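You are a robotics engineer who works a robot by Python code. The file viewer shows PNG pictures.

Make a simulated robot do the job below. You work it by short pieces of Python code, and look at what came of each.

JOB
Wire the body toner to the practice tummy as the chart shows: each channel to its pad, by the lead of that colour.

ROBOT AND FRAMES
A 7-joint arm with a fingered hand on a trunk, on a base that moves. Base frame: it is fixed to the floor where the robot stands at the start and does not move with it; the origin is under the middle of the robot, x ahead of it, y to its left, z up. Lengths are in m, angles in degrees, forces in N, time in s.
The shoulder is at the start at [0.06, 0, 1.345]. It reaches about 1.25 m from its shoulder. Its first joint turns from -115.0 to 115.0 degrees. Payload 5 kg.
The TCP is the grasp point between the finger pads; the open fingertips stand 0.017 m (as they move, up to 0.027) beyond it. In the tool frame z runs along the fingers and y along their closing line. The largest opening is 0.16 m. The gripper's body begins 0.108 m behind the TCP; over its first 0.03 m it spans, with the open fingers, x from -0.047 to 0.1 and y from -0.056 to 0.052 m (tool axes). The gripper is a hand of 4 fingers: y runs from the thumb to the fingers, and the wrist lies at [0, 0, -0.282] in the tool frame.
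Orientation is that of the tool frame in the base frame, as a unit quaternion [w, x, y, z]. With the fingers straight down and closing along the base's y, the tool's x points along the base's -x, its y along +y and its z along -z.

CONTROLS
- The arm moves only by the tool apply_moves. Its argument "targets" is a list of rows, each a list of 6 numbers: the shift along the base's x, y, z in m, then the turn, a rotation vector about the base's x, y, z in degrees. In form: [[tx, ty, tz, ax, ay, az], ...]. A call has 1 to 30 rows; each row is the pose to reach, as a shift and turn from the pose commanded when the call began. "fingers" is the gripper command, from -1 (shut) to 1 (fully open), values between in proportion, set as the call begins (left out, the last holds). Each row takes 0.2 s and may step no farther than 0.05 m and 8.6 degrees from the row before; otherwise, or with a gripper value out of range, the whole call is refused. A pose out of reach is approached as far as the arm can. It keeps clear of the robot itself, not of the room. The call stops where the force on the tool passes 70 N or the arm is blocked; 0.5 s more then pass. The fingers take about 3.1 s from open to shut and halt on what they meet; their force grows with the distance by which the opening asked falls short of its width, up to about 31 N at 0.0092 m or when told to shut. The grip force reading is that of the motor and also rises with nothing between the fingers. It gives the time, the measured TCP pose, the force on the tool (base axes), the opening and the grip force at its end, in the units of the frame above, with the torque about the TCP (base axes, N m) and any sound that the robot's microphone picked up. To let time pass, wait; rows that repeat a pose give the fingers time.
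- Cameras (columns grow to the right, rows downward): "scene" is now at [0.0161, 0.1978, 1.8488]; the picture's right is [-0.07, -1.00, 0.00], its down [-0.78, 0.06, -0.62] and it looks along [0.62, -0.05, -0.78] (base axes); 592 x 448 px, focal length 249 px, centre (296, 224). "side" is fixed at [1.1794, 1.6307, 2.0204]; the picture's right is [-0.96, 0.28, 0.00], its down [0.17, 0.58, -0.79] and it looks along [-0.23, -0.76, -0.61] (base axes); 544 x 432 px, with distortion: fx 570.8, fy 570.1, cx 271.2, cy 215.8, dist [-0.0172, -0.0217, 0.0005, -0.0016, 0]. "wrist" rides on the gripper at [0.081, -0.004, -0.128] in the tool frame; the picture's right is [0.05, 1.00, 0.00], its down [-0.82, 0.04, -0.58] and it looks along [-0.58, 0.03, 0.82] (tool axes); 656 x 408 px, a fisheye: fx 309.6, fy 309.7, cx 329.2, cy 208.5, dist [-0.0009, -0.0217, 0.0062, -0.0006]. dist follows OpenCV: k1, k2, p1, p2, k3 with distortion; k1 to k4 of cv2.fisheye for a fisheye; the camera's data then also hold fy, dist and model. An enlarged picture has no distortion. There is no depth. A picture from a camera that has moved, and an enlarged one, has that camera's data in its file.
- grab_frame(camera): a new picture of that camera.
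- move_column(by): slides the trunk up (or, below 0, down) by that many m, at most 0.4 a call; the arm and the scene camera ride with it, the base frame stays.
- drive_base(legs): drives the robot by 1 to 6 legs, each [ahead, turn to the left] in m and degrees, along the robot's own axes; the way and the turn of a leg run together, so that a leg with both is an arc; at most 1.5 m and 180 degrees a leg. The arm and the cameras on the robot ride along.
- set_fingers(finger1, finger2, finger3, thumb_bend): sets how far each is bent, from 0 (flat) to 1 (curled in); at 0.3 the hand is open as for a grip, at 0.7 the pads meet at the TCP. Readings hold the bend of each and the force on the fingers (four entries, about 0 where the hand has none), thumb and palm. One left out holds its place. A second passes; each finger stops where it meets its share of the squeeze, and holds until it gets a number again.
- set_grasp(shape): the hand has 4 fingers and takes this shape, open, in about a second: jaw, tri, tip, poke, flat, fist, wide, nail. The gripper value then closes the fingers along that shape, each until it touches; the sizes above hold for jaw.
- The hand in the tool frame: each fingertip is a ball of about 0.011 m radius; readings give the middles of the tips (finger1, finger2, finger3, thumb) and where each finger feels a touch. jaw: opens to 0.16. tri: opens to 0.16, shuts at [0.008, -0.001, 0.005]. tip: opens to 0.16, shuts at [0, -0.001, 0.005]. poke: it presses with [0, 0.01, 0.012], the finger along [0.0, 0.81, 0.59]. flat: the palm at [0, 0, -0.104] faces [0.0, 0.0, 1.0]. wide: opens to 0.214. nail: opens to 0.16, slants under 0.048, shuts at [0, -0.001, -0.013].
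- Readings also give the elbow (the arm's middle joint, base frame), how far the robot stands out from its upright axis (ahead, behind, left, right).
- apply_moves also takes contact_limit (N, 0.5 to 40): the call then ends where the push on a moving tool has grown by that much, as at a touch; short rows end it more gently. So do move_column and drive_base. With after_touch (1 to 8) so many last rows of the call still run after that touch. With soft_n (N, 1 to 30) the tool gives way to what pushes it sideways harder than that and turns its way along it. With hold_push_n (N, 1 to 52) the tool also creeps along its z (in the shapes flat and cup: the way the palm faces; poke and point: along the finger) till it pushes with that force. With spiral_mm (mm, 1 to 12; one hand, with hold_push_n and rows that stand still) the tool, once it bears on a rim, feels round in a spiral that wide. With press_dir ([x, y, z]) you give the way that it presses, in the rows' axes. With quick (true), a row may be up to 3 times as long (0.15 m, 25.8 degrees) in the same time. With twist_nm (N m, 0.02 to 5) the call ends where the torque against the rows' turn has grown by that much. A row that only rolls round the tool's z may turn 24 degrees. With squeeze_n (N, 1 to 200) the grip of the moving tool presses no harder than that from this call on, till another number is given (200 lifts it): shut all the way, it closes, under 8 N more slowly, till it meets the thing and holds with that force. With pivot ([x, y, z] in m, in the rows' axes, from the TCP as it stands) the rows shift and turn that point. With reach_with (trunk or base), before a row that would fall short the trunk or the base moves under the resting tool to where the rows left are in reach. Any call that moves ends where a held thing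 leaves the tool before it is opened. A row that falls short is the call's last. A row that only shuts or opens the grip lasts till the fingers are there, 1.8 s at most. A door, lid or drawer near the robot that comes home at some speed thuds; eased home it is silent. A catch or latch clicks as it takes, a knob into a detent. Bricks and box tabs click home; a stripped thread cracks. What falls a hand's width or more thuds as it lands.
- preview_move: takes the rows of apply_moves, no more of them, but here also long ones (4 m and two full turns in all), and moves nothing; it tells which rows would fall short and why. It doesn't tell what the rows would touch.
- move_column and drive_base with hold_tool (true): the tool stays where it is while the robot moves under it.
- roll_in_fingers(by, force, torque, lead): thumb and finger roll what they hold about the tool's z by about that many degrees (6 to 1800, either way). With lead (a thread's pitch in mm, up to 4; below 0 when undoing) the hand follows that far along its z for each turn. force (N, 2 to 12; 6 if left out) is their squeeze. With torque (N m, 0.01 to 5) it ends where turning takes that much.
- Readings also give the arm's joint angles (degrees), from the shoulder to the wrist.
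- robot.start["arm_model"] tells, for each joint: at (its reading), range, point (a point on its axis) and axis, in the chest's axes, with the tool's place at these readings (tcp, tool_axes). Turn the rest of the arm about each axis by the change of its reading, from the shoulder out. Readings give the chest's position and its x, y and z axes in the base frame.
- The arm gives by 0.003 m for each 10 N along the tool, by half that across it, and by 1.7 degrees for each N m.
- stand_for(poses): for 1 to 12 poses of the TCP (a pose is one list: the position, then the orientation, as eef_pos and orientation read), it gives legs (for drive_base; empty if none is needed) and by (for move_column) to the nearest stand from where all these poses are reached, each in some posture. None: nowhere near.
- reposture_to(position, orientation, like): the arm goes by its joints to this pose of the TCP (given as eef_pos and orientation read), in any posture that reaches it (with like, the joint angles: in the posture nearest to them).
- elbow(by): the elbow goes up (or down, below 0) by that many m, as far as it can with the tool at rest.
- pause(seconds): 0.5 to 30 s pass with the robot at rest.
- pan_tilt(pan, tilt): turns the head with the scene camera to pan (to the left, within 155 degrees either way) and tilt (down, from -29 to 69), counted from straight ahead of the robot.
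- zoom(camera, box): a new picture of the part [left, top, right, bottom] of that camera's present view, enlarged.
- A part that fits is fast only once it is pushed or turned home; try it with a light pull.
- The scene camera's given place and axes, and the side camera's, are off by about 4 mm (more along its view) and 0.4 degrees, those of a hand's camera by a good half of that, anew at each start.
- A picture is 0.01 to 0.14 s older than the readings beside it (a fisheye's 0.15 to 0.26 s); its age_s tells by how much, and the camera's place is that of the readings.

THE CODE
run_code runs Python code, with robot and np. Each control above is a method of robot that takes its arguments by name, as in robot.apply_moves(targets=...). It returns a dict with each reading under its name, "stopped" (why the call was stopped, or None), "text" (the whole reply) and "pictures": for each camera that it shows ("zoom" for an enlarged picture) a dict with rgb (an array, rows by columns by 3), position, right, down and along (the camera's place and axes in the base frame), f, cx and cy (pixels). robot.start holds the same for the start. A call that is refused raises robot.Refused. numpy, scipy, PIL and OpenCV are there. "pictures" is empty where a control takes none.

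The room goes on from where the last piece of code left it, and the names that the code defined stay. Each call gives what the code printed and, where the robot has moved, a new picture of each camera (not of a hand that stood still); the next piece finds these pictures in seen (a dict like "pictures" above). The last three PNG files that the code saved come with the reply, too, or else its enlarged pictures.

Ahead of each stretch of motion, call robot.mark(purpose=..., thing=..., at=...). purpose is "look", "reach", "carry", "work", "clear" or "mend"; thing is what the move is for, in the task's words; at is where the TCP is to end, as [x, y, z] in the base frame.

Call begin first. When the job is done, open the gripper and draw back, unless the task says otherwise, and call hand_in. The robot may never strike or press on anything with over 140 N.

Request:
begin()

```text
The code runs in /workdir/runs/start0.
clock: 0.0
eef_pos: [0.5118, 0.3396, 1.1639]
orientation: [-0.001, 0.0, 1.0, 0.0]
wrist_force: [0.2, -0.3, 0.9]
torque: [-0.03, -0.02, 0.01]
opening: 0.1599
finger_force: 0.1
shape: jaw
bend: [0.3, 0.3, 0.3, 0.3]
finger forces: [0.0, 0.1, 0.0, 0.0, 0.0, 0.0]
fingertips: [[0.0303, 0.09, 0.0068], [0.0005, 0.0894, 0.007], [-0.0299, 0.0902, 0.0071], [0.0006, -0.0919, 0.0041]]
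joint angles: [-10.5, 27.9, 32.0, 117.4, -22.4, 40.6, -33.1]
elbow: [0.317, 0.0706, 1.7692]
trunk travel left (down, up): [-0.7, 0.29]
robot x, y, heading: [0.0004, 0.0016, 0.1]
stands out: [0.578, 0.31, 0.441, 0.35]
chest position: [-0.0002, 0.0003, 1.3447]
chest axes: [[1.0, 0.0, -0.0001], [0.0, 1.0, -0.0002], [0.0001, 0.0002, 1.0]]
head pan, tilt: [-4.3, 51.7]
at 0 s; pictures: scene, wrist, side
```

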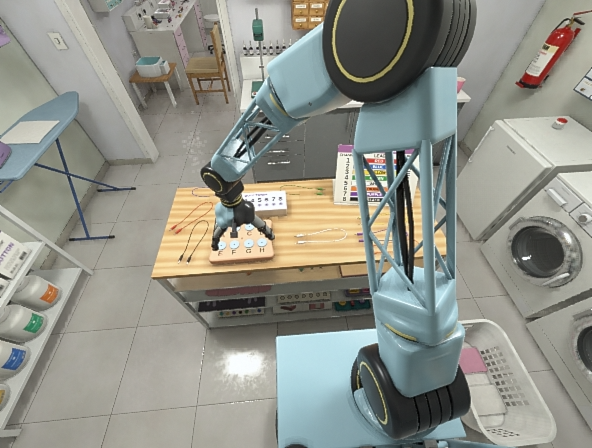

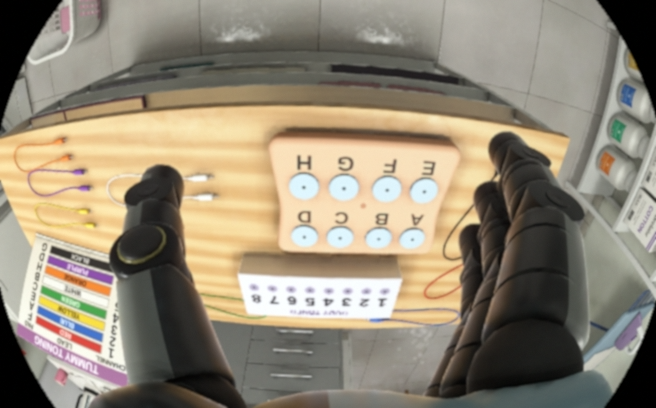

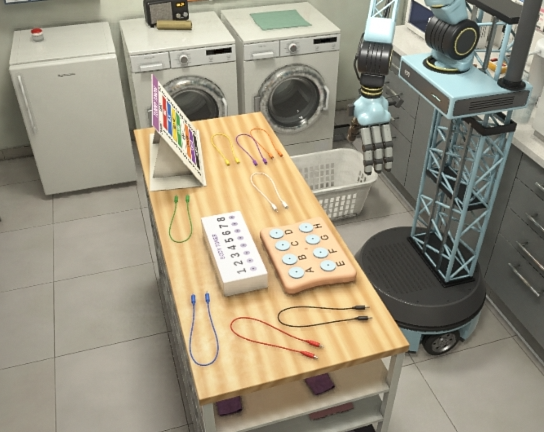

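```python
import numpy as np, cv2
from PIL import Image
print(robot.start.keys())
print(robot.start['arm_model'])
for k,v in robot.start['pictures'].items():
    print(k,{a:b for a,b in v.items() if a!='rgb'})
def zm(cam,box,name):
    r=robot.zoom(camera=cam,box=box)
    p=r['pictures']['zoom']
    Image.fromarray(p['rgb']).save(name)
    print(name,p['rgb'].shape,{a:b for a,b in p.items() if a!='rgb'})
    return p
z1=zm('scene',[325,135,425,215],'a.png')
z2=zm('wrist',[0,220,150,400],'b.png')
z3=zm('side',[140,60,230,200],'c.png')
```

```text
dict_keys(['stopped', 'text', 'clock', 'eef_pos', 'orientation', 'wrist_force', 'torque', 'opening', 'finger_force', 'shape', 'bend', 'finger forces', 'fingertips', 'joint angles', 'elbow', 'trunk travel left (down, up)', 'robot x, y, heading', 'stands out', 'chest position', 'chest axes', 'head pan, tilt', 'pictures', 'arm_model'])
{'at': [-10.54, 27.88, 32.04, 117.42, -22.41, 40.64, -33.14], 'range': [[-112.0, 112.0], [-18.0, 155.0], [-147.0, 147.0], [2.0, 147.0], [-164.0, 164.0], [-115.0, 115.0], [-172.0, 172.0]], 'point': [[0.0599, -0.0002, -0.0999], [0.0599, -0.0002, 0.0001], [0.1287, 0.0125, 0.1325], [0.317, 0.0708, 0.4243], [0.3998, 0.1676, 0.3384], [0.5114, 0.3385, 0.1006], [0.5114, 0.3385, 0.0306]], 'axis': [[0.0001, 0.0002, -1.0], [-0.183, 0.9831, 0.0002], [0.4596, 0.0854, 0.884], [-0.6162, 0.7475, 0.2481], [0.3561, 0.5454, -0.7588], [-0.8374, 0.5465, -0.0001], [0.0002, 0.0, -1.0]], 'slides': [False, False, False, False, False, False, False], 'tcp': [0.5115, 0.3386, -0.1811], 'tool_axes': [[-1.0, -0.0001, -0.0002], [-0.0001, 1.0, 0.0], [0.0002, 0.0, -1.0]]}
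scene {'position': array([0.0161, 0.1978, 1.8488]), 'right': array([-7.500e-02, -9.972e-01,  2.000e-04]), 'down': array([-0.7824,  0.0587, -0.62  ]), 'along': array([ 0.6183, -0.0467, -0.7846]), 'f': 249.3, 'cx': 296.0, 'cy': 224.0, 'age_s': 0.039}
wrist {'position': array([0.4314, 0.3337, 1.2921]), 'right': array([-5.180e-02,  9.987e-01, -7.000e-04]), 'down': array([0.8151, 0.0428, 0.5777]), 'along': array([ 0.577 ,  0.0293, -0.8162]), 'f': 309.6, 'cx': 329.2, 'cy': 208.5, 'fy': 309.7, 'dist': array([-0.0009, -0.0217,  0.0062, -0.0006]), 'model': 'fisheye', 'age_s': 0.175}
side {'position': array([1.1794, 1.6307, 2.0204]), 'right': array([-0.9588,  0.2841,  0.    ]), 'down': array([ 0.1728,  0.5833, -0.7937]), 'along': array([-0.2255, -0.761 , -0.6083]), 'f': 570.8, 'cx': 271.2, 'cy': 215.8, 'fy': 570.1, 'dist': array([-0.0172, -0.0217,  0.0005, -0.0016,  0.    ]), 'model': 'radial', 'age_s': 0.019}
a.png (448, 592, 3) {'position': array([0.0161, 0.1978, 1.8488]), 'right': array([-7.500e-02, -9.972e-01,  2.000e-04]), 'down': array([-0.7824,  0.0587, -0.62  ]), 'along': array([ 0.6183, -0.0467, -0.7846]), 'f': 1395.8, 'cx': -146.4, 'cy': 498.4, 'age_s': 0.039}
b.png (656, 656, 3) {'position': array([0.4314, 0.3337, 1.2921]), 'right': array([-5.180e-02,  9.987e-01, -7.000e-04]), 'down': array([0.8151, 0.0428, 0.5777]), 'along': array([ 0.577 ,  0.0293, -0.8162]), 'f': 312.0, 'cx': 669.0, 'cy': -13.3, 'age_s': 0.175}
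c.png (435, 544, 3) {'position': array([1.1794, 1.6307, 2.0204]), 'right': array([-0.9588,  0.2841,  0.    ]), 'down': array([ 0.1728,  0.5833, -0.7937]), 'along': array([-0.2255, -0.761 , -0.6083]), 'f': 1768.2, 'cx': 539.1, 'cy': 484.2, 'age_s': 0.019}
at 0 s; pictures: a.png, b.png, c.png
```

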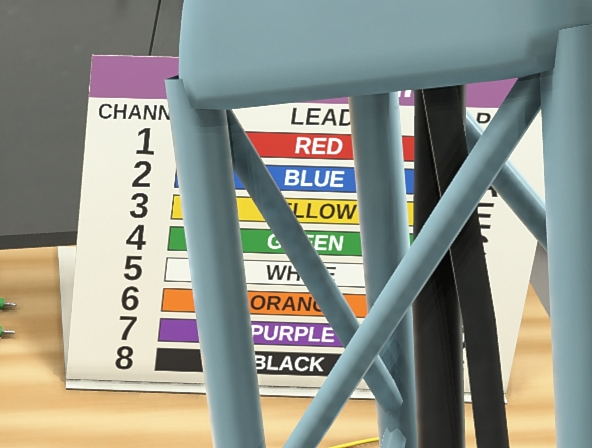

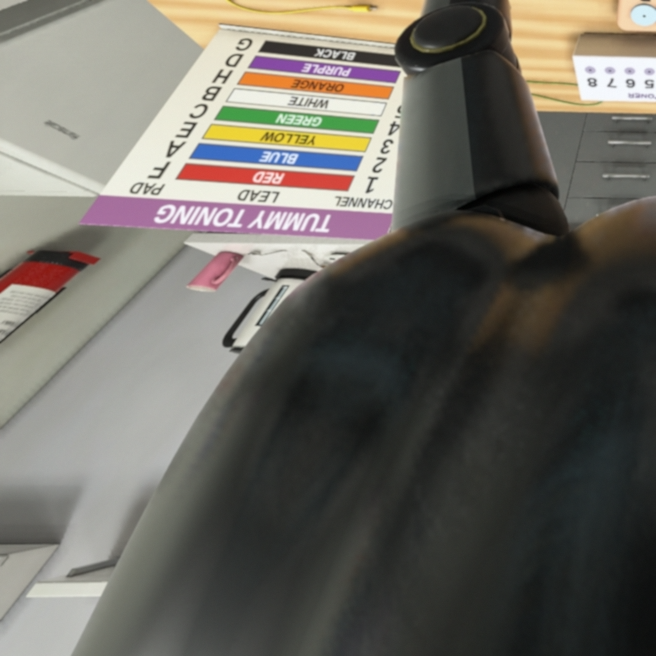

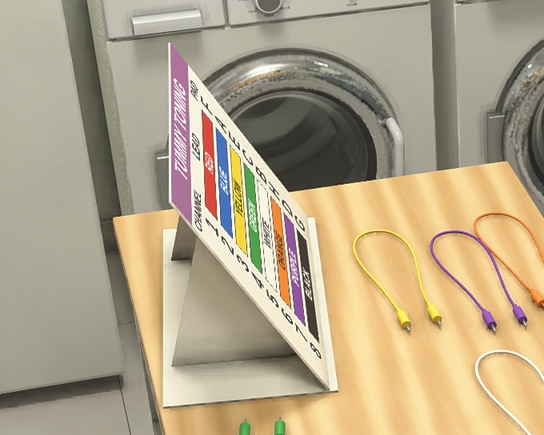

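```python
z2=zm('wrist',[0,228,90,338],'a.png')
im=Image.open('a.png').rotate(180); im.save('a.png')
z3=zm('side',[280,285,380,365],'b.png')
z4=zm('side',[195,200,365,310],'c.png')
```

```text
a.png (656, 656, 3) {'position': array([0.4314, 0.3337, 1.2921]), 'right': array([-5.180e-02,  9.987e-01, -7.000e-04]), 'down': array([0.8151, 0.0428, 0.5777]), 'along': array([ 0.577 ,  0.0293, -0.8162]), 'f': 317.8, 'cx': 681.4, 'cy': -25.7, 'age_s': 0.175}
b.png (435, 544, 3) {'position': array([1.1794, 1.6307, 2.0204]), 'right': array([-0.9588,  0.2841,  0.    ]), 'down': array([ 0.1728,  0.5833, -0.7937]), 'along': array([-0.2255, -0.761 , -0.6083]), 'f': 3089.0, 'cx': -47.5, 'cy': -375.1, 'age_s': 0.019}
c.png (435, 544, 3) {'position': array([1.1794, 1.6307, 2.0204]), 'right': array([-0.9588,  0.2841,  0.    ]), 'down': array([ 0.1728,  0.5833, -0.7937]), 'along': array([-0.2255, -0.761 , -0.6083]), 'f': 1824.9, 'cx': 243.4, 'cy': 92.0, 'age_s': 0.019}
at 0 s; pictures: a.png, b.png, c.png
```

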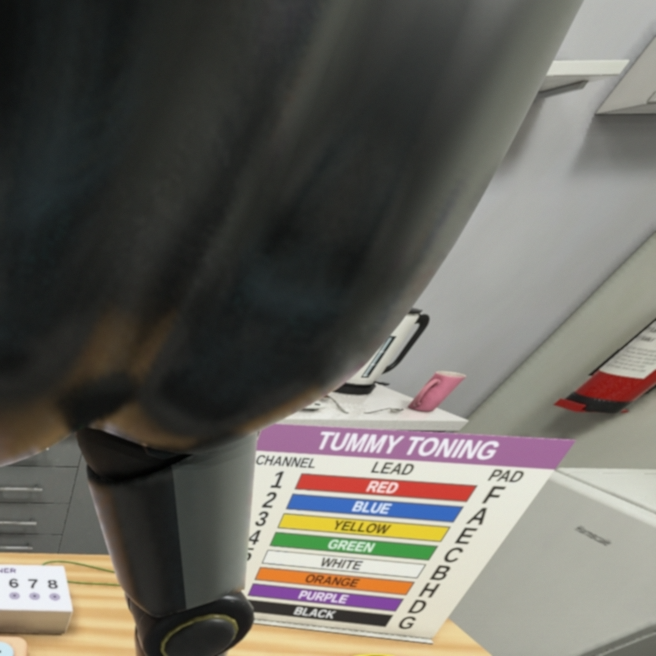

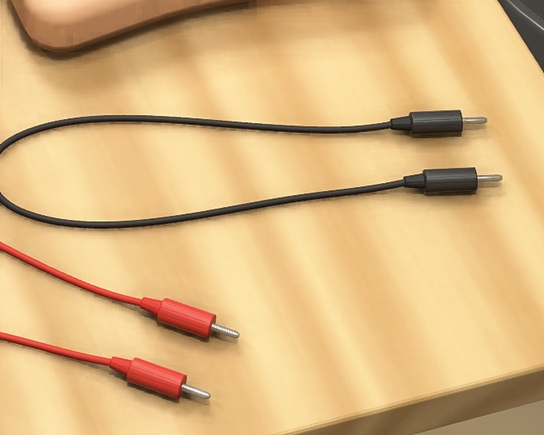

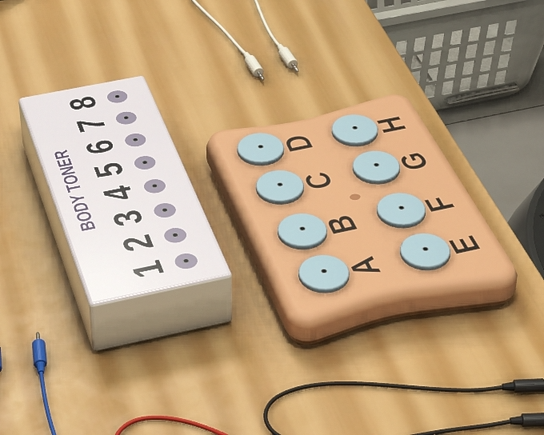

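```python
from scipy.spatial.transform import Rotation as Rot
from scipy.optimize import least_squares
import pickle
P={}
def zm(cam,box,name=None,key=None):
    r=robot.zoom(camera=cam,box=[float(b) for b in box])
    p=r['pictures']['zoom']
    if name: Image.fromarray(p['rgb']).save(name)
    if key: P[key]=p
    return p
def proj(p,X):
    X=np.atleast_2d(np.array(X,float))-p['position']
    c=np.stack([X@p['right'],X@p['down'],X@p['along']],1)
    m=p.get('model')
    if m=='fisheye':
        r=np.hypot(c[:,0],c[:,1]); th=np.arctan2(r,c[:,2]); k=p['dist']
        td=th*(1+k[0]*th**2+k[1]*th**4+k[2]*th**6+k[3]*th**8)
        return np.stack([p['cx']+p['f']*td*c[:,0]/r,p['cy']+p['fy']*td*c[:,1]/r],1)
    x=c[:,0]/c[:,2]; y=c[:,1]/c[:,2]
    if m=='radial':
        k=p['dist']; r2=x*x+y*y; d=1+k[0]*r2+k[1]*r2**2+k[4]*r2**3
        x,y=x*d+2*k[2]*x*y+k[3]*(r2+2*x*x), y*d+k[2]*(r2+2*y*y)+2*k[3]*x*y
    return np.stack([p['cx']+p['f']*x,p['cy']+p.get('fy',p['f'])*y],1)
def ray(p,uv):
    u,v=uv
    x=(u-p['cx'])/p['f']; y=(v-p['cy'])/p.get('fy',p['f'])
    m=p.get('model')
    if m=='fisheye':
        td=np.hypot(x,y); th=td; k=p['dist']
        for i in range(20): th=td/(1+k[0]*th**2+k[1]*th**4+k[2]*th**6+k[3]*th**8)
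        c=np.array([np.sin(th)*x/td,np.sin(th)*y/td,np.cos(th)])
    else:
        if m=='radial':
            x,y=cv2.undistortPoints(np.array([[[x,y]]]),np.eye(3),p['dist'])[0,0]
        c=np.array([x,y,1.])
    d=c[0]*p['right']+c[1]*p['down']+c[2]*p['along']
    return p['position'],d/np.linalg.norm(d)
def onz(p,uv,z):
    o,d=ray(p,uv); return o+d*(z-o[2])/d[2]
def tri(obs):
    A=np.zeros((3,3)); b=np.zeros(3); rs=[]
    for p,uv in obs:
        o,d=ray(p,uv); M=np.eye(3)-np.outer(d,d); A+=M; b+=M@o; rs.append((o,M))
    X=np.linalg.solve(A,b)
    return X,[round(float(np.linalg.norm(M@(X-o))),4) for o,M in rs]
np.set_printoptions(precision=4,suppress=True,linewidth=160)
S0=robot.start['pictures']
zm('side',[195,205,285,300],'a.png','sd_toner')
zm('side',[258,215,358,295],'b.png','sd_tummy')
zm('wrist',[230,120,470,330],'c.png','w0')
for k in P: print(k,P[k]['rgb'].shape,P[k]['f'])
```

```text
sd_toner (435, 544, 3) 2611.3
sd_tummy (435, 544, 3) 3098.4
w0 (656, 656, 3) 752.2
at 0 s; pictures: a.png, b.png, c.png
```

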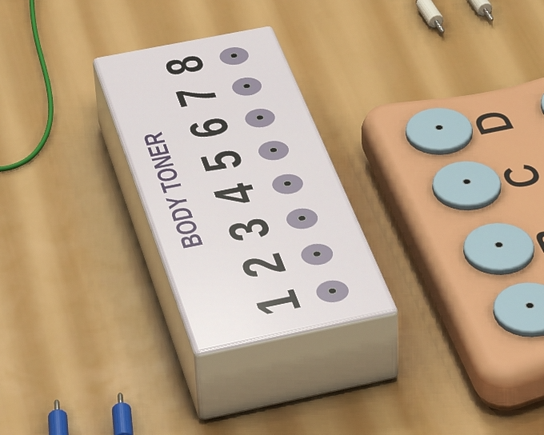

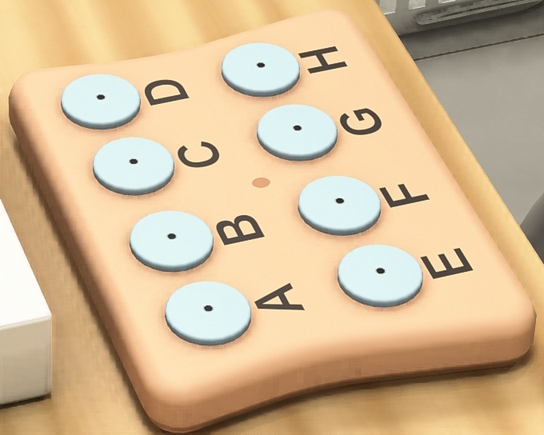

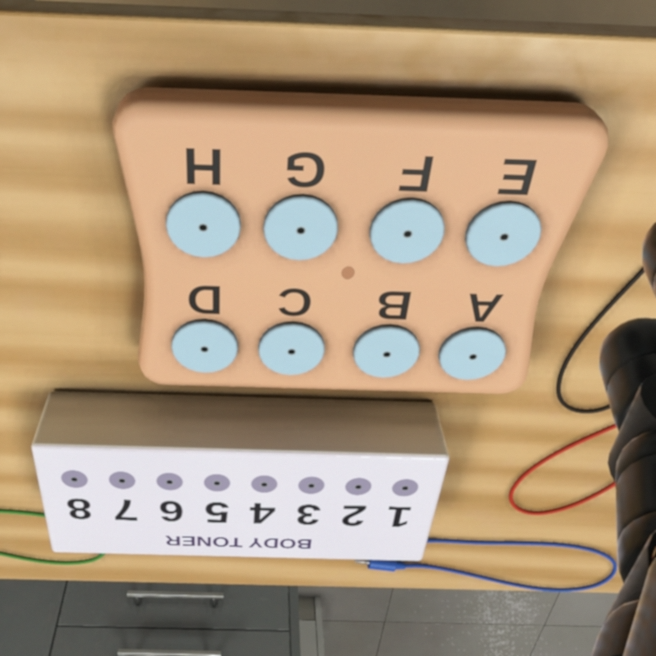

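```python
def dark(p,uv,r=6):
    g=p['rgb'].astype(float).mean(2)
    u,v=uv
    for it in range(2):
        u0,v0=int(round(u)),int(round(v))
        w=g[v0-r:v0+r+1,u0-r:u0+r+1]
        bg=np.percentile(w,60); mn=w.min()
        m=np.clip((bg-w)/(bg-mn)-0.3,0,1)
        yy,xx=np.mgrid[v0-r:v0+r+1,u0-r:u0+r+1]
        u,v=(m*xx).sum()/m.sum(),(m*yy).sum()/m.sum()
    return np.array([u,v])
sd={'1':(332,291),'2':(317,254),'3':(302,218),'4':(287,183),'5':(273,150),'6':(260,118),'7':(247,86),'8':(234,55)}
st={'A':(208,308),'B':(171,236),'C':(133,161),'D':(100,97),'E':(380,271),'F':(340,201),'G':(297,128),'H':(261,65)}
w={'1':(405,487),'2':(358,486),'3':(311,485),'4':(264,484),'5':(217,483),'6':(169,482),'7':(122,480),'8':(74,479),
'A':(472,356),'B':(386,354),'C':(291,351),'D':(204,349),'E':(504,237),'F':(407,233),'G':(300,230),'H':(203,227)}
OBS={}
SK={}
for k in w:
    kk='sd_toner' if k in sd else 'sd_tummy'
    a=dark(P[kk],(sd if k in sd else st)[k]); b=dark(P['w0'],w[k],5)
    OBS[k]=[(kk,a),('w0',b)]
    X,e=tri([(P[kk],a),(P['w0'],b)]); SK[k]=X
    print(k,X,e)
zm('scene',[160,180,260,270],'a.png','sc_l')
zm('scene',[255,175,355,255],'b.png','sc_m')
zm('scene',[335,195,435,270],'c.png','sc_r')
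```

```text
1 [0.8889 0.4659 0.9132] [0.0013, 0.0013]
2 [0.8893 0.4298 0.9132] [0.0014, 0.0014]
3 [0.8897 0.3938 0.9132] [0.0014, 0.0014]
4 [0.8902 0.3578 0.9132] [0.0014, 0.0014]
5 [0.8905 0.3217 0.9132] [0.0015, 0.0015]
6 [0.891  0.2857 0.9131] [0.0015, 0.0015]
7 [0.8914 0.2497 0.9132] [0.0016, 0.0016]
8 [0.8918 0.2136 0.913 ] [0.0016, 0.0016]
A [0.7691 0.4966 0.8961] [0.0011, 0.0011]
B [0.77   0.4366 0.896 ] [0.0012, 0.0012]
C [0.7711 0.3704 0.8959] [0.0013, 0.0013]
D [0.7719 0.3103 0.8957] [0.0014, 0.0014]
E [0.6711 0.4952 0.8959] [0.0009, 0.0009]
F [0.6721 0.4351 0.8958] [0.001, 0.001]
G [0.6731 0.3689 0.8956] [0.0011, 0.0011]
H [0.674  0.3087 0.8956] [0.0012, 0.0012]
at 0 s; pictures: a.png, b.png, c.png
```

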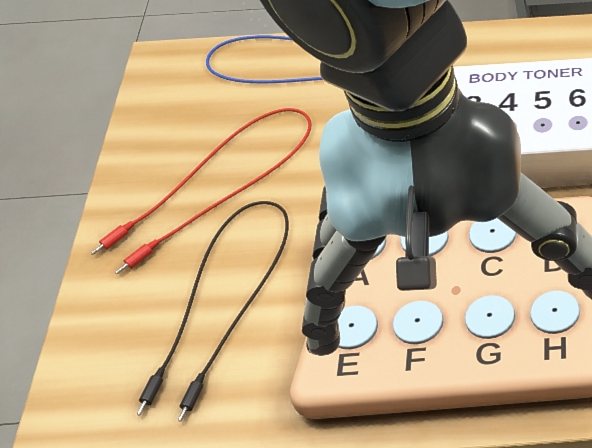

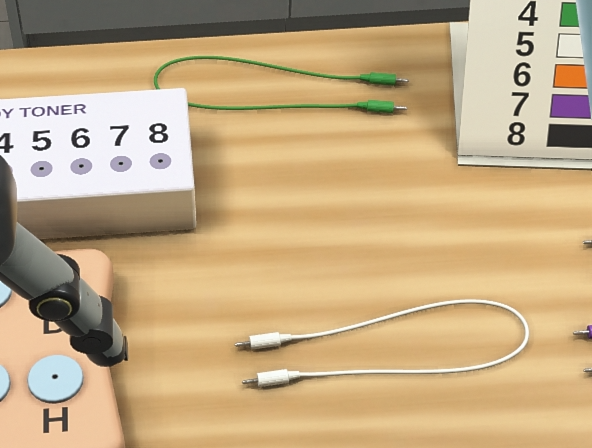

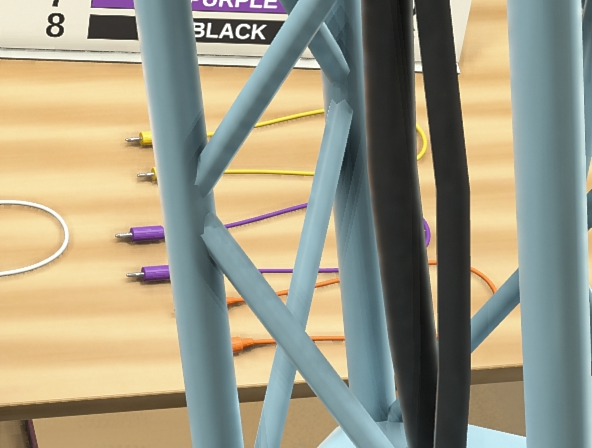

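```python
zm('side',[290,295,380,367],'a.png','sd_rk')
zm('side',[160,265,250,337],'b.png','sd_b')
zm('side',[205,115,295,187],'c.png','sd_ypo')
```

```text
at 0 s; pictures: a.png, b.png, c.png
```

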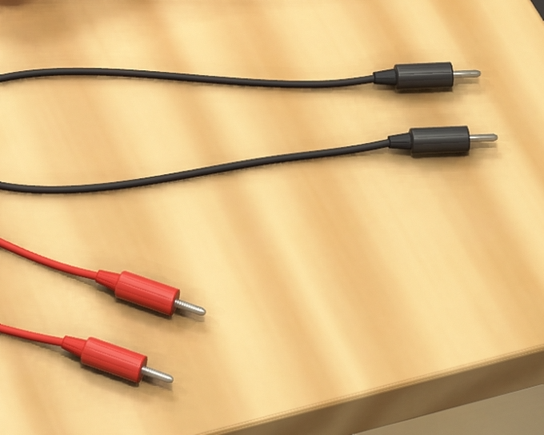

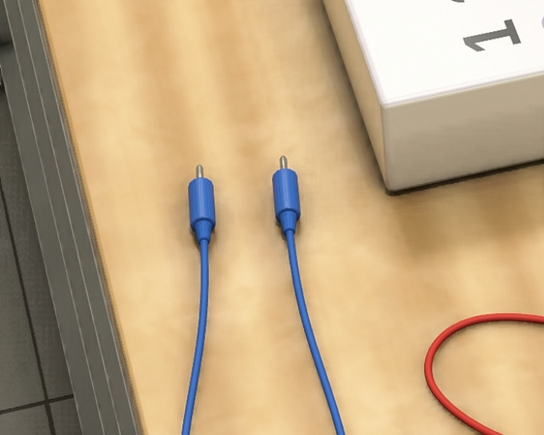

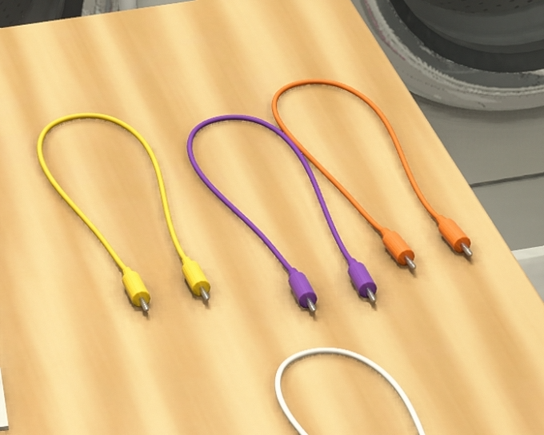

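```python
zm('side',[230,160,320,232],'a.png','sd_w')
zm('side',[140,180,230,252],'b.png','sd_g')
zm('side',[310,50,450,180],'c.png','sd_hand')
```

```text
at 0 s; pictures: a.png, b.png, c.png
```

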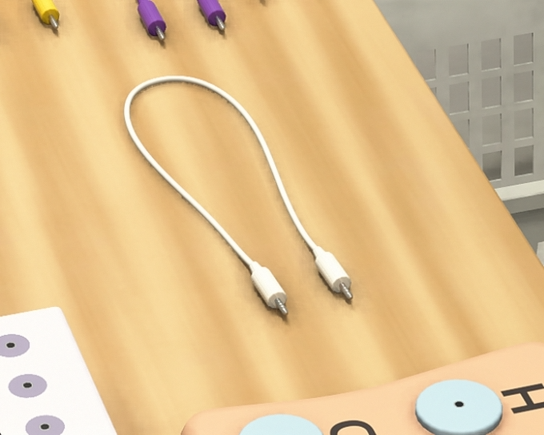

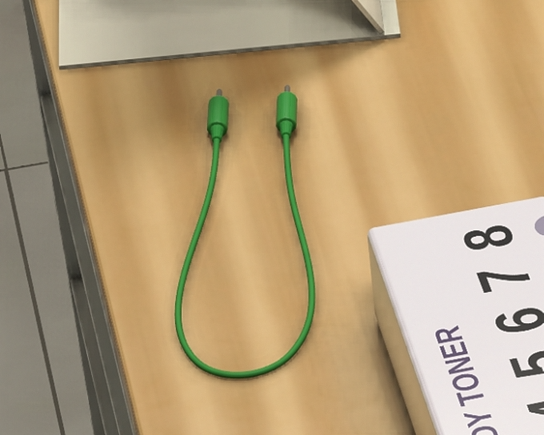

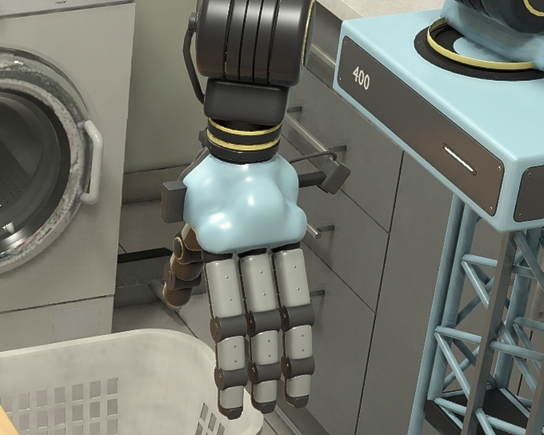

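```python
for nm,a,b in [('k1',('sd_rk',(481,73)),('sc_l',(181,421))),('k2',('sd_rk',(497,138)),('sc_l',(139,415))),
               ('r1',('sd_rk',(206,313)),('sc_l',(116,273))),('r2',('sd_rk',(173,380)),('sc_l',(92,254))),
               ('w1',('sd_w',(286,316)),('sc_m',(235,345))),('w2',('sd_w',(350,300)),('sc_m',(243,382))),
               ('g1',('sd_g',(219,89)),('sc_m',(408,82))),('g2',('sd_g',(287,85)),('sc_m',(406,109))),
               ('y1',('sd_ypo',(147,312)),('sc_r',(126,141))),('p1',('sd_ypo',(314,313)),('sc_r',(116,237))),('p2',('sd_ypo',(374,303)),('sc_r',(127,275)))]:
    print(nm,*tri([(P[a[0]],a[1]),(P[b[0]],b[1])]))
for k,kk,uv in [('5','sc_m',(41,169)),('6','sc_m',(81,166)),('7','sc_m',(121,163)),('8','sc_m',(160,160)),('H','sc_m',(55,376)),('E','sc_l',(354,326)),('F','sc_l',(417,320)),('G','sc_l',(490,315)),('C','sc_l',(492,231))]:
    a=dark(P[kk],uv,4); OBS[k].append((kk,a))
    print(k,*tri([(P[o[0]],o[1]) for o in OBS[k]]), tri([(P[o[0]],o[1]) for o in OBS[k] if o[0]!='w0']))
zt=0.857
for nm,k,pts in [('k1','sd_rk',[(481,73),(453,75),(395,77),(374,78)]),('k2','sd_rk',[(497,138),(469,139),(411,141),(389,142)])]:
    X=np.array([onz(P[k],u,zt) for u in pts]); print(nm,X,np.linalg.norm(np.diff(X,axis=0),axis=1))
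pts=[(217,137),(213,180),(200,225),(185,275),(178,315),(183,348),(203,370),(238,377),(275,368),(302,345),(312,305),(307,260),(295,205),(288,165),(286,135)]
X=np.array([onz(P['sd_g'],u,zt-0.004) for u in pts]); print('len',np.linalg.norm(np.diff(X,axis=0),axis=1).sum())
d=np.linalg.norm(onz(P['sd_rk'],(440,140),zt)-P['sd_rk']['position']); print('mm/px',d/P['sd_rk']['f']*1000)
im=Image.fromarray(P['sd_rk']['rgb']).crop((360,45,510,170)).resize((1050,875),Image.BICUBIC); im.save('a.png')
```

```text
k1 [0.6033 0.6478 0.8531] [0.0018, 0.0018]
k2 [0.6128 0.687  0.8531] [0.0015, 0.0015]
r1 [0.7755 0.7438 0.8539] [0.002, 0.002]
r2 [0.8014 0.7731 0.8536] [0.0019, 0.0019]
w1 [0.7216 0.1548 0.8525] [0.0018, 0.0018]
w2 [0.6825 0.1506 0.8524] [0.0018, 0.0018]
g1 [ 1.0344 -0.0439  0.8541] [0.002, 0.002]
g2 [ 0.9957 -0.036   0.8546] [0.002, 0.002]
y1 [ 0.8121 -0.1744  0.8519] [0.0024, 0.0024]
p1 [ 0.7114 -0.1433  0.8515] [0.002, 0.002]
p2 [ 0.6723 -0.1434  0.852 ] [0.0023, 0.0023]
5 [0.8908 0.3202 0.9124] [0.0021, 0.0017, 0.0018] (array([0.8903, 0.3194, 0.9111]), [0.0016, 0.0016])
6 [0.8912 0.2841 0.9124] [0.0021, 0.0017, 0.0018] (array([0.8908, 0.2833, 0.9111]), [0.0016, 0.0016])
7 [0.8917 0.248  0.9124] [0.0022, 0.0017, 0.0018] (array([0.8912, 0.2472, 0.9111]), [0.0017, 0.0017])
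8 [0.8922 0.2119 0.9122] [0.0023, 0.0017, 0.0018] (array([0.8917, 0.2111, 0.9109]), [0.0017, 0.0017])
H [0.6738 0.3074 0.8945] [0.0015, 0.0017, 0.0014] (array([0.673 , 0.3067, 0.8936]), [0.001, 0.001])
E [0.6708 0.4938 0.8949] [0.0012, 0.0018, 0.0018] (array([0.6701, 0.4928, 0.8937]), [0.001, 0.001])
F [0.6718 0.4338 0.8948] [0.0013, 0.0017, 0.0017] (array([0.671 , 0.4328, 0.8937]), [0.001, 0.001])
G [0.6729 0.3676 0.8946] [0.0014, 0.0017, 0.0015] (array([0.6721, 0.3668, 0.8936]), [0.001, 0.001])
C [0.771  0.3691 0.895 ] [0.0017, 0.0017, 0.0017] (array([0.7704, 0.3683, 0.8938]), [0.0013, 0.0013])
k1 [[0.604  0.6525 0.857 ]
 [0.6169 0.65   0.857 ]
 [0.643  0.6435 0.857 ]
 [0.6525 0.6414 0.857 ]] [0.0131 0.0269 0.0098]
k2 [[0.6137 0.6913 0.857 ]
 [0.6261 0.6882 0.857 ]
 [0.6517 0.6819 0.857 ]
 [0.6614 0.6796 0.857 ]] [0.0127 0.0264 0.01  ]
len 0.4680823264548603
mm/px 0.4645566745635927
at 0 s; pictures: a.png
```

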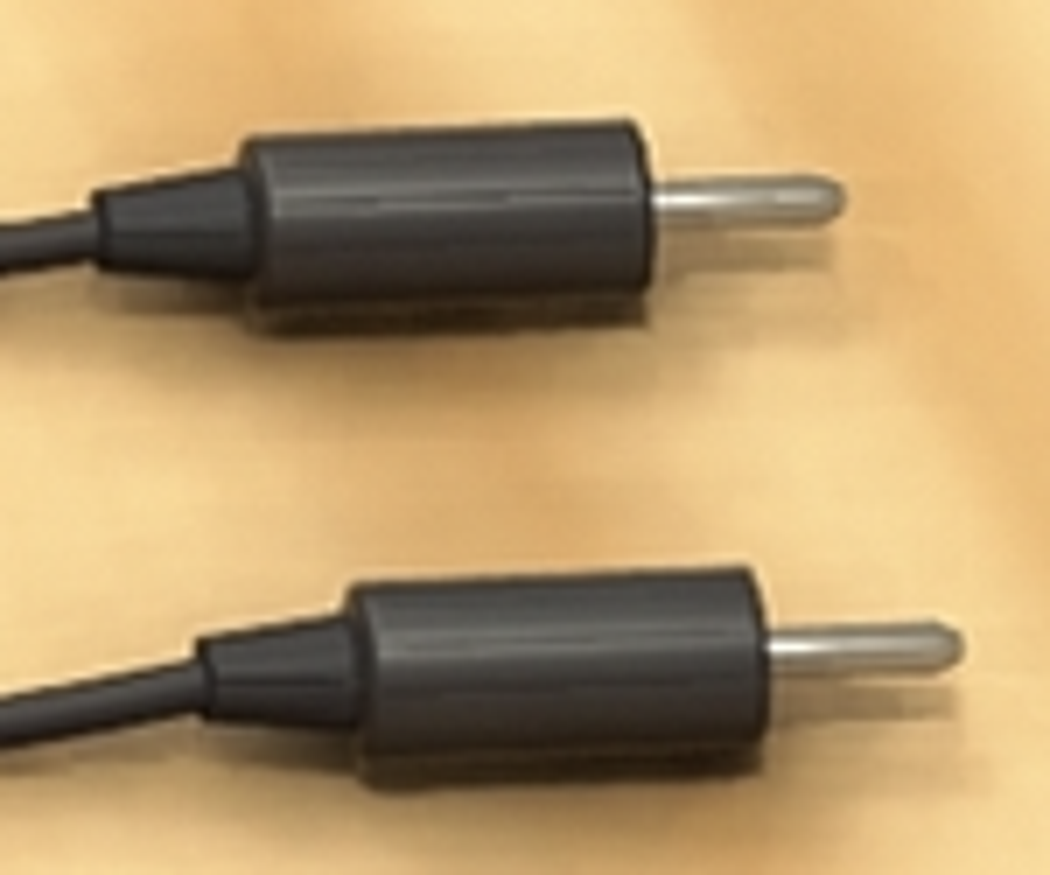

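```python
zm('wrist',[100,150,220,290],'a.png')
zm('wrist',[450,115,600,265],'b.png')
zm('side',[345,115,405,180],'c.png')
```

```text
at 0 s; pictures: a.png, b.png, c.png
```

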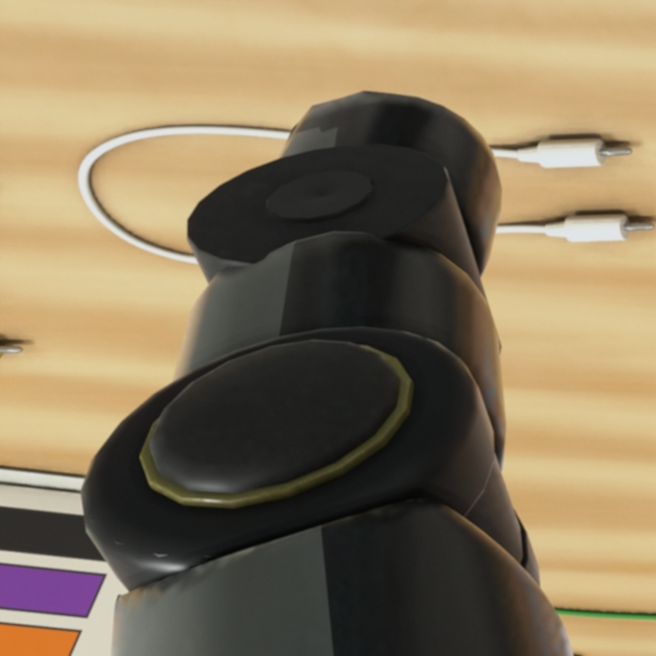

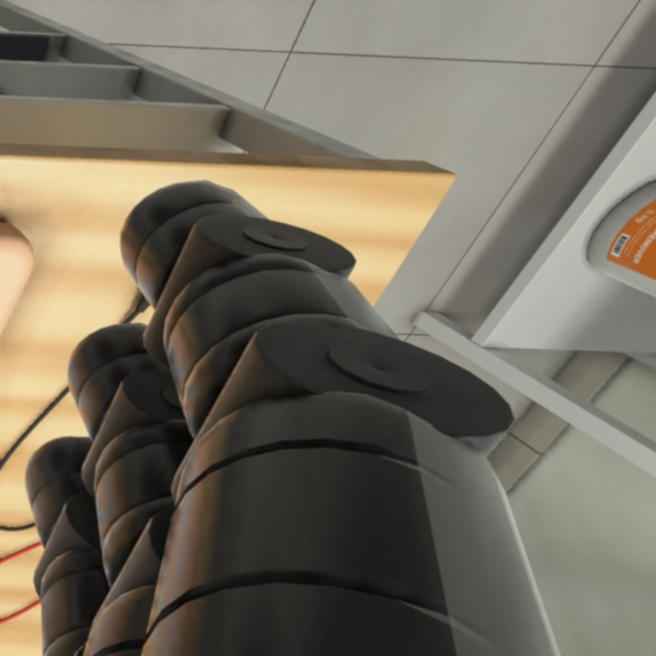

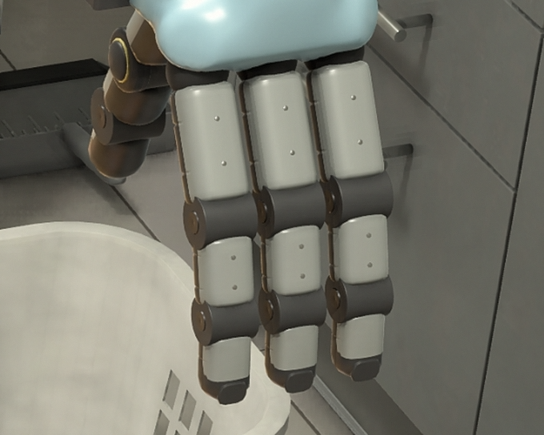

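```python
zt=0.847
for uv in [(152,277),(177,188),(300,266),(446,256),(440,180)]:
    print('scene',uv,onz(S0['scene'],uv,zt))
for uv in [(409,346),(200,399),(134,130),(260,112)]:
    print('side',uv,onz(S0['side'],uv,zt))
zp=0.853
PL={'blue':[('sd_b',(199,165),(204,238)),('sd_b',(283,156),(290,230))],
'yellow':[('sd_ypo',(147,312),(125,269)),('sd_ypo',(208,301),(184,258))],
'purple':[('sd_ypo',(314,313),(291,269)),('sd_ypo',(374,303),(350,260))],
'orange':[('sd_ypo',(413,268),(382,230)),('sd_ypo',(470,256),(440,217))],
'white':[('sd_w',(286,316),(252,263)),('sd_w',(350,300),(315,248))],
'green':[('sd_g',(219,89),(217,138)),('sd_g',(287,85),(286,135))],
'red':[('sd_rk',(206,313),(97,275)),('sd_rk',(173,380),(63,342))],
'black':[('sd_rk',(481,73),(374,78)),('sd_rk',(497,138),(389,142))]}
for c,l in PL.items():
    for k,a,b in l:
        A=onz(P[k],a,zp);B=onz(P[k],b,zp); d=A-B
        print(c,'tip',A,'len %.3f'%np.linalg.norm(d),'dir %.0f'%np.degrees(np.arctan2(d[1],d[0])))
for uv in [(60,68),(400,37)]: print('chart foot',onz(P['sd_g'],uv,zt))
for uv in [(94,60),(272,27),(397,311),(195,353)]: print('toner',onz(P['sd_toner'],uv,0.912))
print(tri([(P['sd_toner'],(397,378)),(P['w0'],(434,402))]))
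zm('side',[330,190,520,380],'a.png','sd_base')
zm('scene',[120,230,520,448],'b.png')
```

```text
scene (152, 277) [0.5575 0.79   0.847 ]
scene (177, 188) [1.1215 0.8042 0.847 ]
scene (300, 266) [0.5629 0.1383 0.847 ]
scene (446, 256) [ 0.5642 -0.5433  0.847 ]
scene (440, 180) [ 1.0743 -0.7417  0.847 ]
side (409, 346) [0.5582 0.801  0.847 ]
side (200, 399) [1.1111 0.8037 0.847 ]
side (134, 130) [ 1.129  -0.5715  0.847 ]
side (260, 112) [ 0.5766 -0.5782  0.847 ]
blue tip [1.0638 0.4523 0.853 ] len 0.048 dir -98
blue tip [1.0244 0.4577 0.853 ] len 0.049 dir -98
yellow tip [ 0.8116 -0.1691  0.853 ] len 0.054 dir 92
yellow tip [ 0.7718 -0.1707  0.853 ] len 0.054 dir 92
purple tip [ 0.7113 -0.1381  0.853 ] len 0.054 dir 90
purple tip [ 0.672  -0.1386  0.853 ] len 0.054 dir 91
orange tip [ 0.6364 -0.1716  0.853 ] len 0.051 dir 97
orange tip [ 0.597  -0.1751  0.853 ] len 0.052 dir 95
white tip [0.721  0.1576 0.853 ] len 0.054 dir 94
white tip [0.6819 0.1535 0.853 ] len 0.054 dir 94
green tip [ 1.0334 -0.0426  0.853 ] len 0.049 dir -100
green tip [ 0.9945 -0.0353  0.853 ] len 0.050 dir -101
red tip [0.7738 0.7446 0.853 ] len 0.050 dir 139
red tip [0.7999 0.7742 0.853 ] len 0.050 dir 140
black tip [0.602  0.6491 0.853 ] len 0.050 dir 167
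black tip [0.6117 0.688  0.853 ] len 0.049 dir 166
chart foot [ 1.1196 -0.0995  0.847 ]
chart foot [ 0.9199 -0.0741  0.847 ]
toner [0.9853 0.1926 0.912 ]
toner [0.8576 0.1907 0.912 ]
toner [0.8543 0.4955 0.912 ]
toner [0.9819 0.4963 0.912 ]
(array([0.855 , 0.4934, 0.8536]), [0.0013, 0.0013])
at 0 s; pictures: a.png, b.png
```

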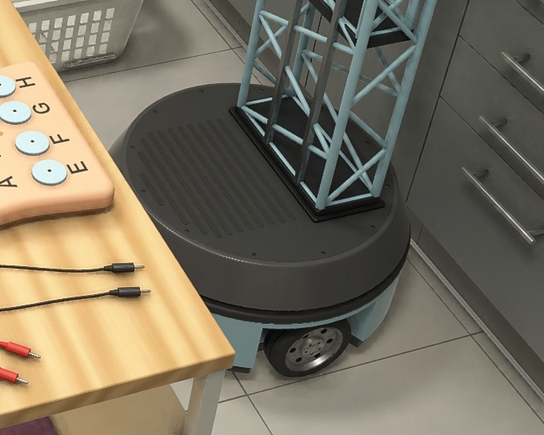

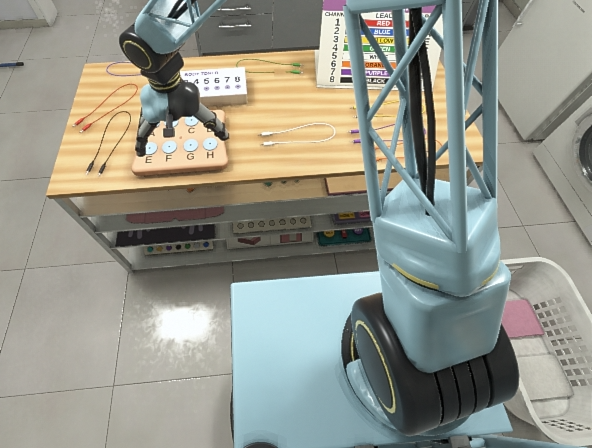

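```python
robot.mark(purpose='reach',thing='plug of the white lead',at=[0.722,0.131,0.86])
r=robot.set_grasp(shape='tip')
print(r['text'])
zm('side',[320,80,430,190],'a.png')
zm('scene',[190,190,290,265],'b.png')
```

```text
clock: 0.9
eef_pos: [0.5118, 0.3396, 1.1639]
orientation: [-0.001, 0.0, 1.0, 0.0]
wrist_force: [0.2, 2.0, 0.1]
torque: [0.02, -0.03, -0.02]
opening: 0.1599
finger_force: 0.1
shape: tip
bend: [0.06, 0.3, 0.06, 0.25]
finger forces: [0.1, 0.1, 0.0, 0.1, 0.0, 0.1]
fingertips: [[0.0304, 0.1178, -0.0075], [0.0005, 0.0894, 0.007], [-0.0294, 0.1177, -0.009], [-0.0002, -0.0928, 0.0033]]
joint angles: [-10.5, 27.9, 32.0, 117.4, -22.4, 40.6, -33.1]
elbow: [0.317, 0.0706, 1.7692]
trunk travel left (down, up): [-0.7, 0.29]
robot x, y, heading: [0.0004, 0.0016, 0.1]
stands out: [0.578, 0.31, 0.472, 0.35]
chest position: [-0.0002, 0.0003, 1.3447]
chest axes: [[1.0, 0.0, -0.0001], [0.0, 1.0, -0.0002], [0.0001, 0.0002, 1.0]]
head pan, tilt: [-4.3, 51.7]
at 1 s; pictures: scene, wrist, side, a.png, b.png
```

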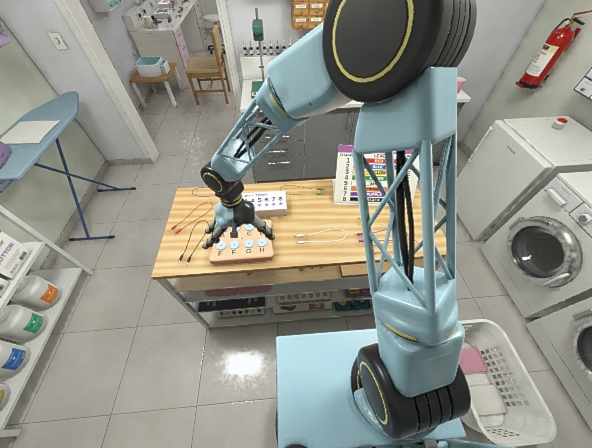

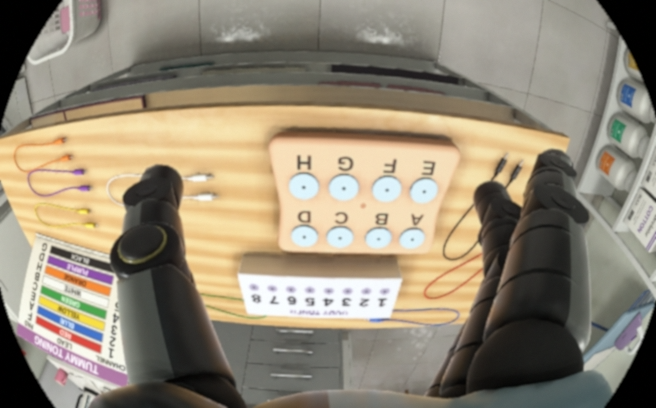

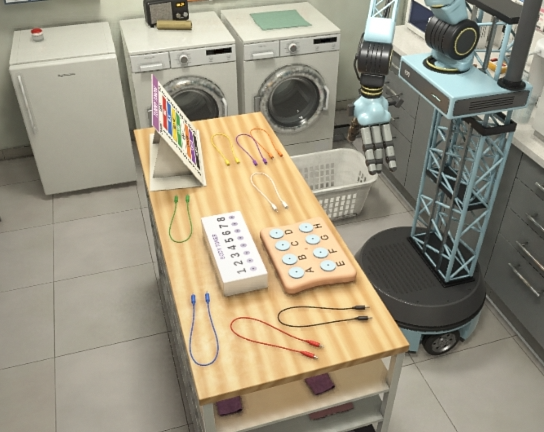

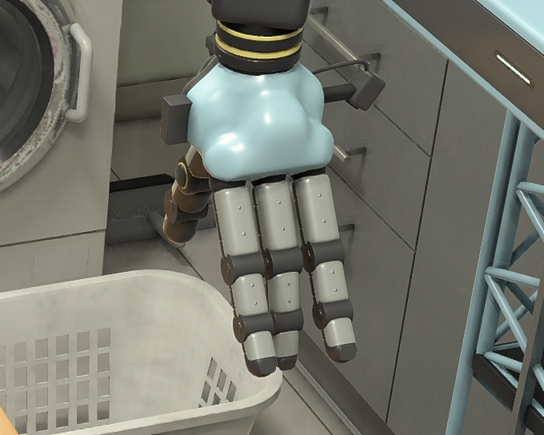

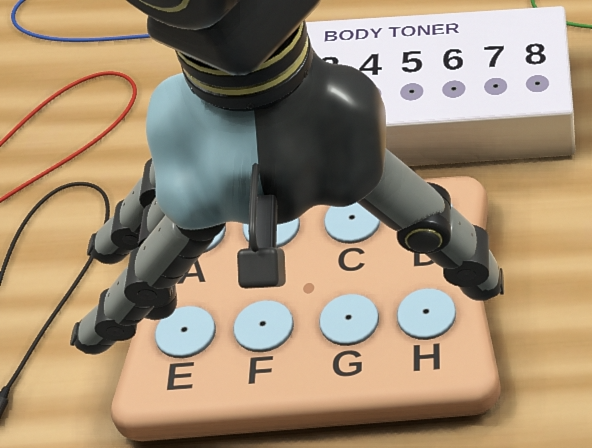

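```python
r=robot.set_fingers(finger2=0.64,finger3=1.0,thumb_bend=0.64)
print(r['text'])
zm('side',[320,80,430,190],'a.png','h_sd')
zm('scene',[190,190,290,265],'b.png','h_sc')
zm('wrist',[200,100,460,400],'c.png','h_w')
```

```text
clock: 2.2
eef_pos: [0.5118, 0.3396, 1.1639]
orientation: [-0.001, 0.0, 1.0, 0.0]
wrist_force: [0.0, -0.6, -0.5]
mean force: [0.16, -0.1, -0.07]
torque: [0.02, -0.03, 0.0]
opening: 0.1619
finger_force: 0.0
shape: fingers
bend: [0.03, 0.55, 0.39, 0.64]
finger forces: [0.0, 0.1, 0.0, 0.0, 0.0, 0.0]
fingertips: [[0.0298, 0.1225, -0.0133], [-0.0006, 0.0366, 0.0136], [-0.0301, 0.0699, 0.0139], [-0.0002, -0.049, 0.0133]]
joint angles: [-10.5, 27.9, 32.0, 117.4, -22.4, 40.6, -33.1]
elbow: [0.317, 0.0706, 1.7692]
trunk travel left (down, up): [-0.7, 0.29]
robot x, y, heading: [0.0004, 0.0016, 0.1]
stands out: [0.578, 0.31, 0.477, 0.35]
chest position: [-0.0002, 0.0003, 1.3447]
chest axes: [[1.0, 0.0, -0.0001], [0.0, 1.0, -0.0002], [0.0001, 0.0002, 1.0]]
head pan, tilt: [-4.3, 51.7]
at 2 s; pictures: scene, wrist, side, a.png, b.png, c.png
```

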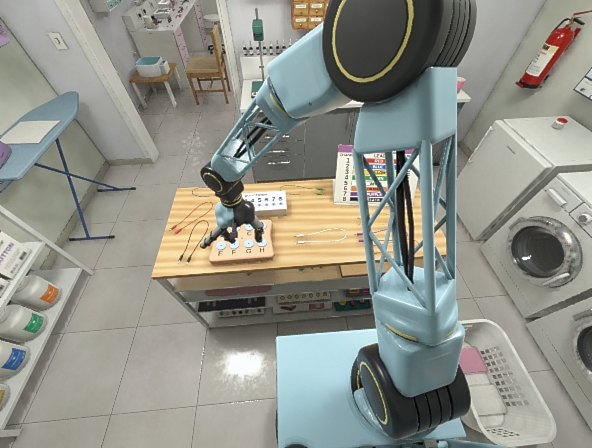

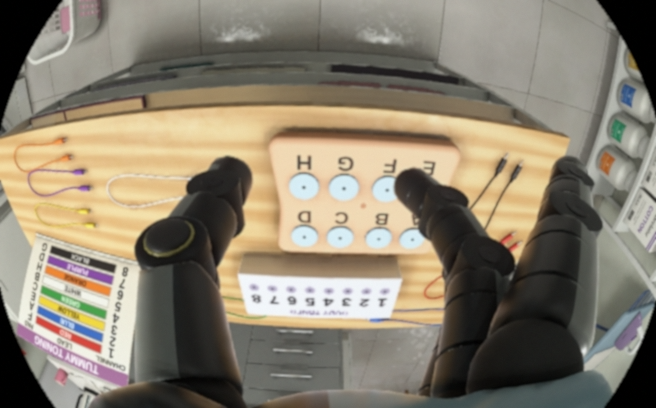

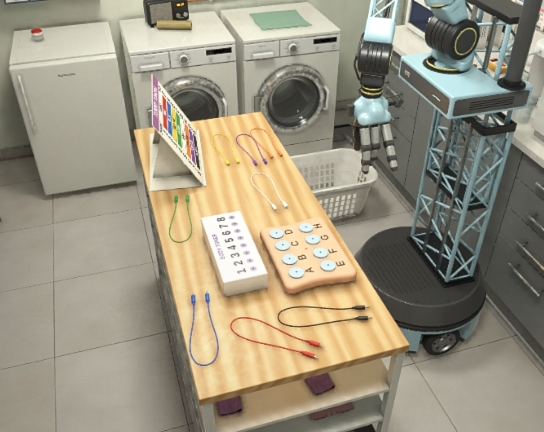

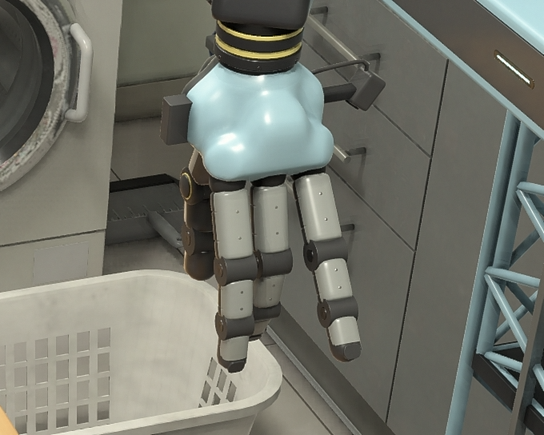

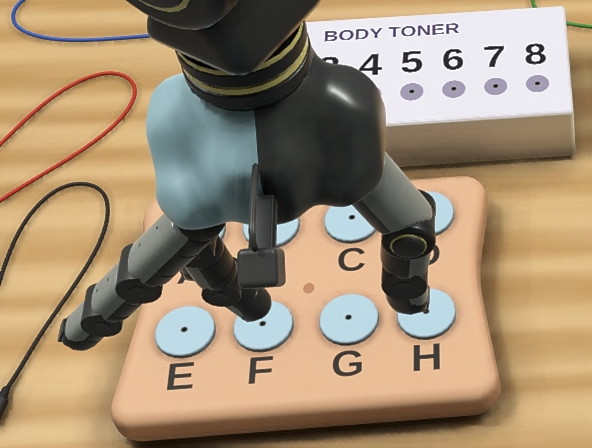

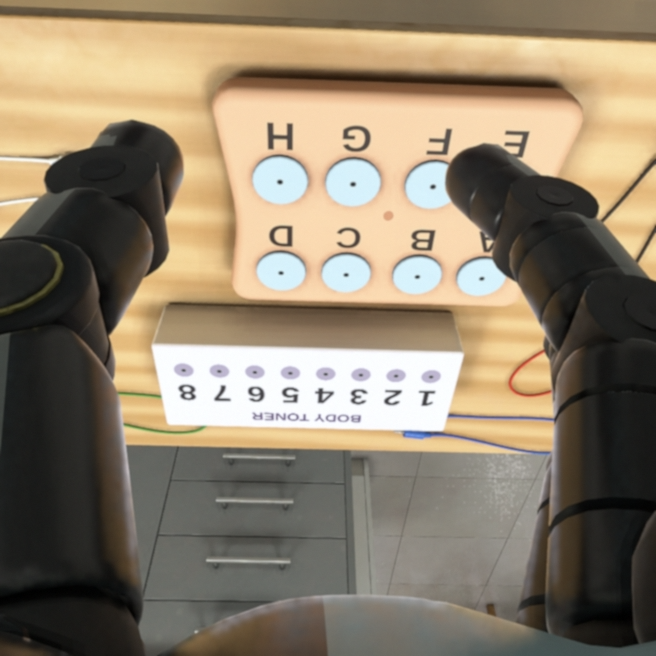

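```python
r=robot.grab_frame(camera='wrist')
print(r['text']); print(r.keys())
```

```text
taken
dict_keys(['stopped', 'text', 'taken', 'pictures'])
at 2 s; pictures: none, as the robot has not moved
```

```python
r=robot.pause(seconds=1.5)
print(r['text'])
```

```text
clock: 3.7
eef_pos: [0.5118, 0.3396, 1.1639]
orientation: [-0.001, 0.0, 1.0, 0.0]
wrist_force: [0.1, 1.2, 0.7]
mean force: [-0.09, -0.09, 0.06]
torque: [0.01, 0.01, 0.01]
opening: 0.1367
finger_force: 0.0
shape: fingers
bend: [0.03, 0.64, 0.77, 0.64]
finger forces: [0.1, 0.0, 0.1, 0.0, 0.0, 0.0]
fingertips: [[0.0298, 0.1225, -0.0133], [0.0001, 0.0237, 0.0071], [-0.03, -0.0092, 0.0005], [0.001, -0.0254, 0.0042]]
joint angles: [-10.5, 27.9, 32.0, 117.4, -22.4, 40.6, -33.1]
elbow: [0.317, 0.0706, 1.7692]
trunk travel left (down, up): [-0.7, 0.29]
robot x, y, heading: [0.0004, 0.0016, 0.1]
stands out: [0.578, 0.31, 0.477, 0.35]
chest position: [-0.0002, 0.0003, 1.3447]
chest axes: [[1.0, 0.0, -0.0001], [0.0, 1.0, -0.0002], [0.0001, 0.0002, 1.0]]
head pan, tilt: [-4.3, 51.7]
at 4 s; pictures: scene, wrist, side
```

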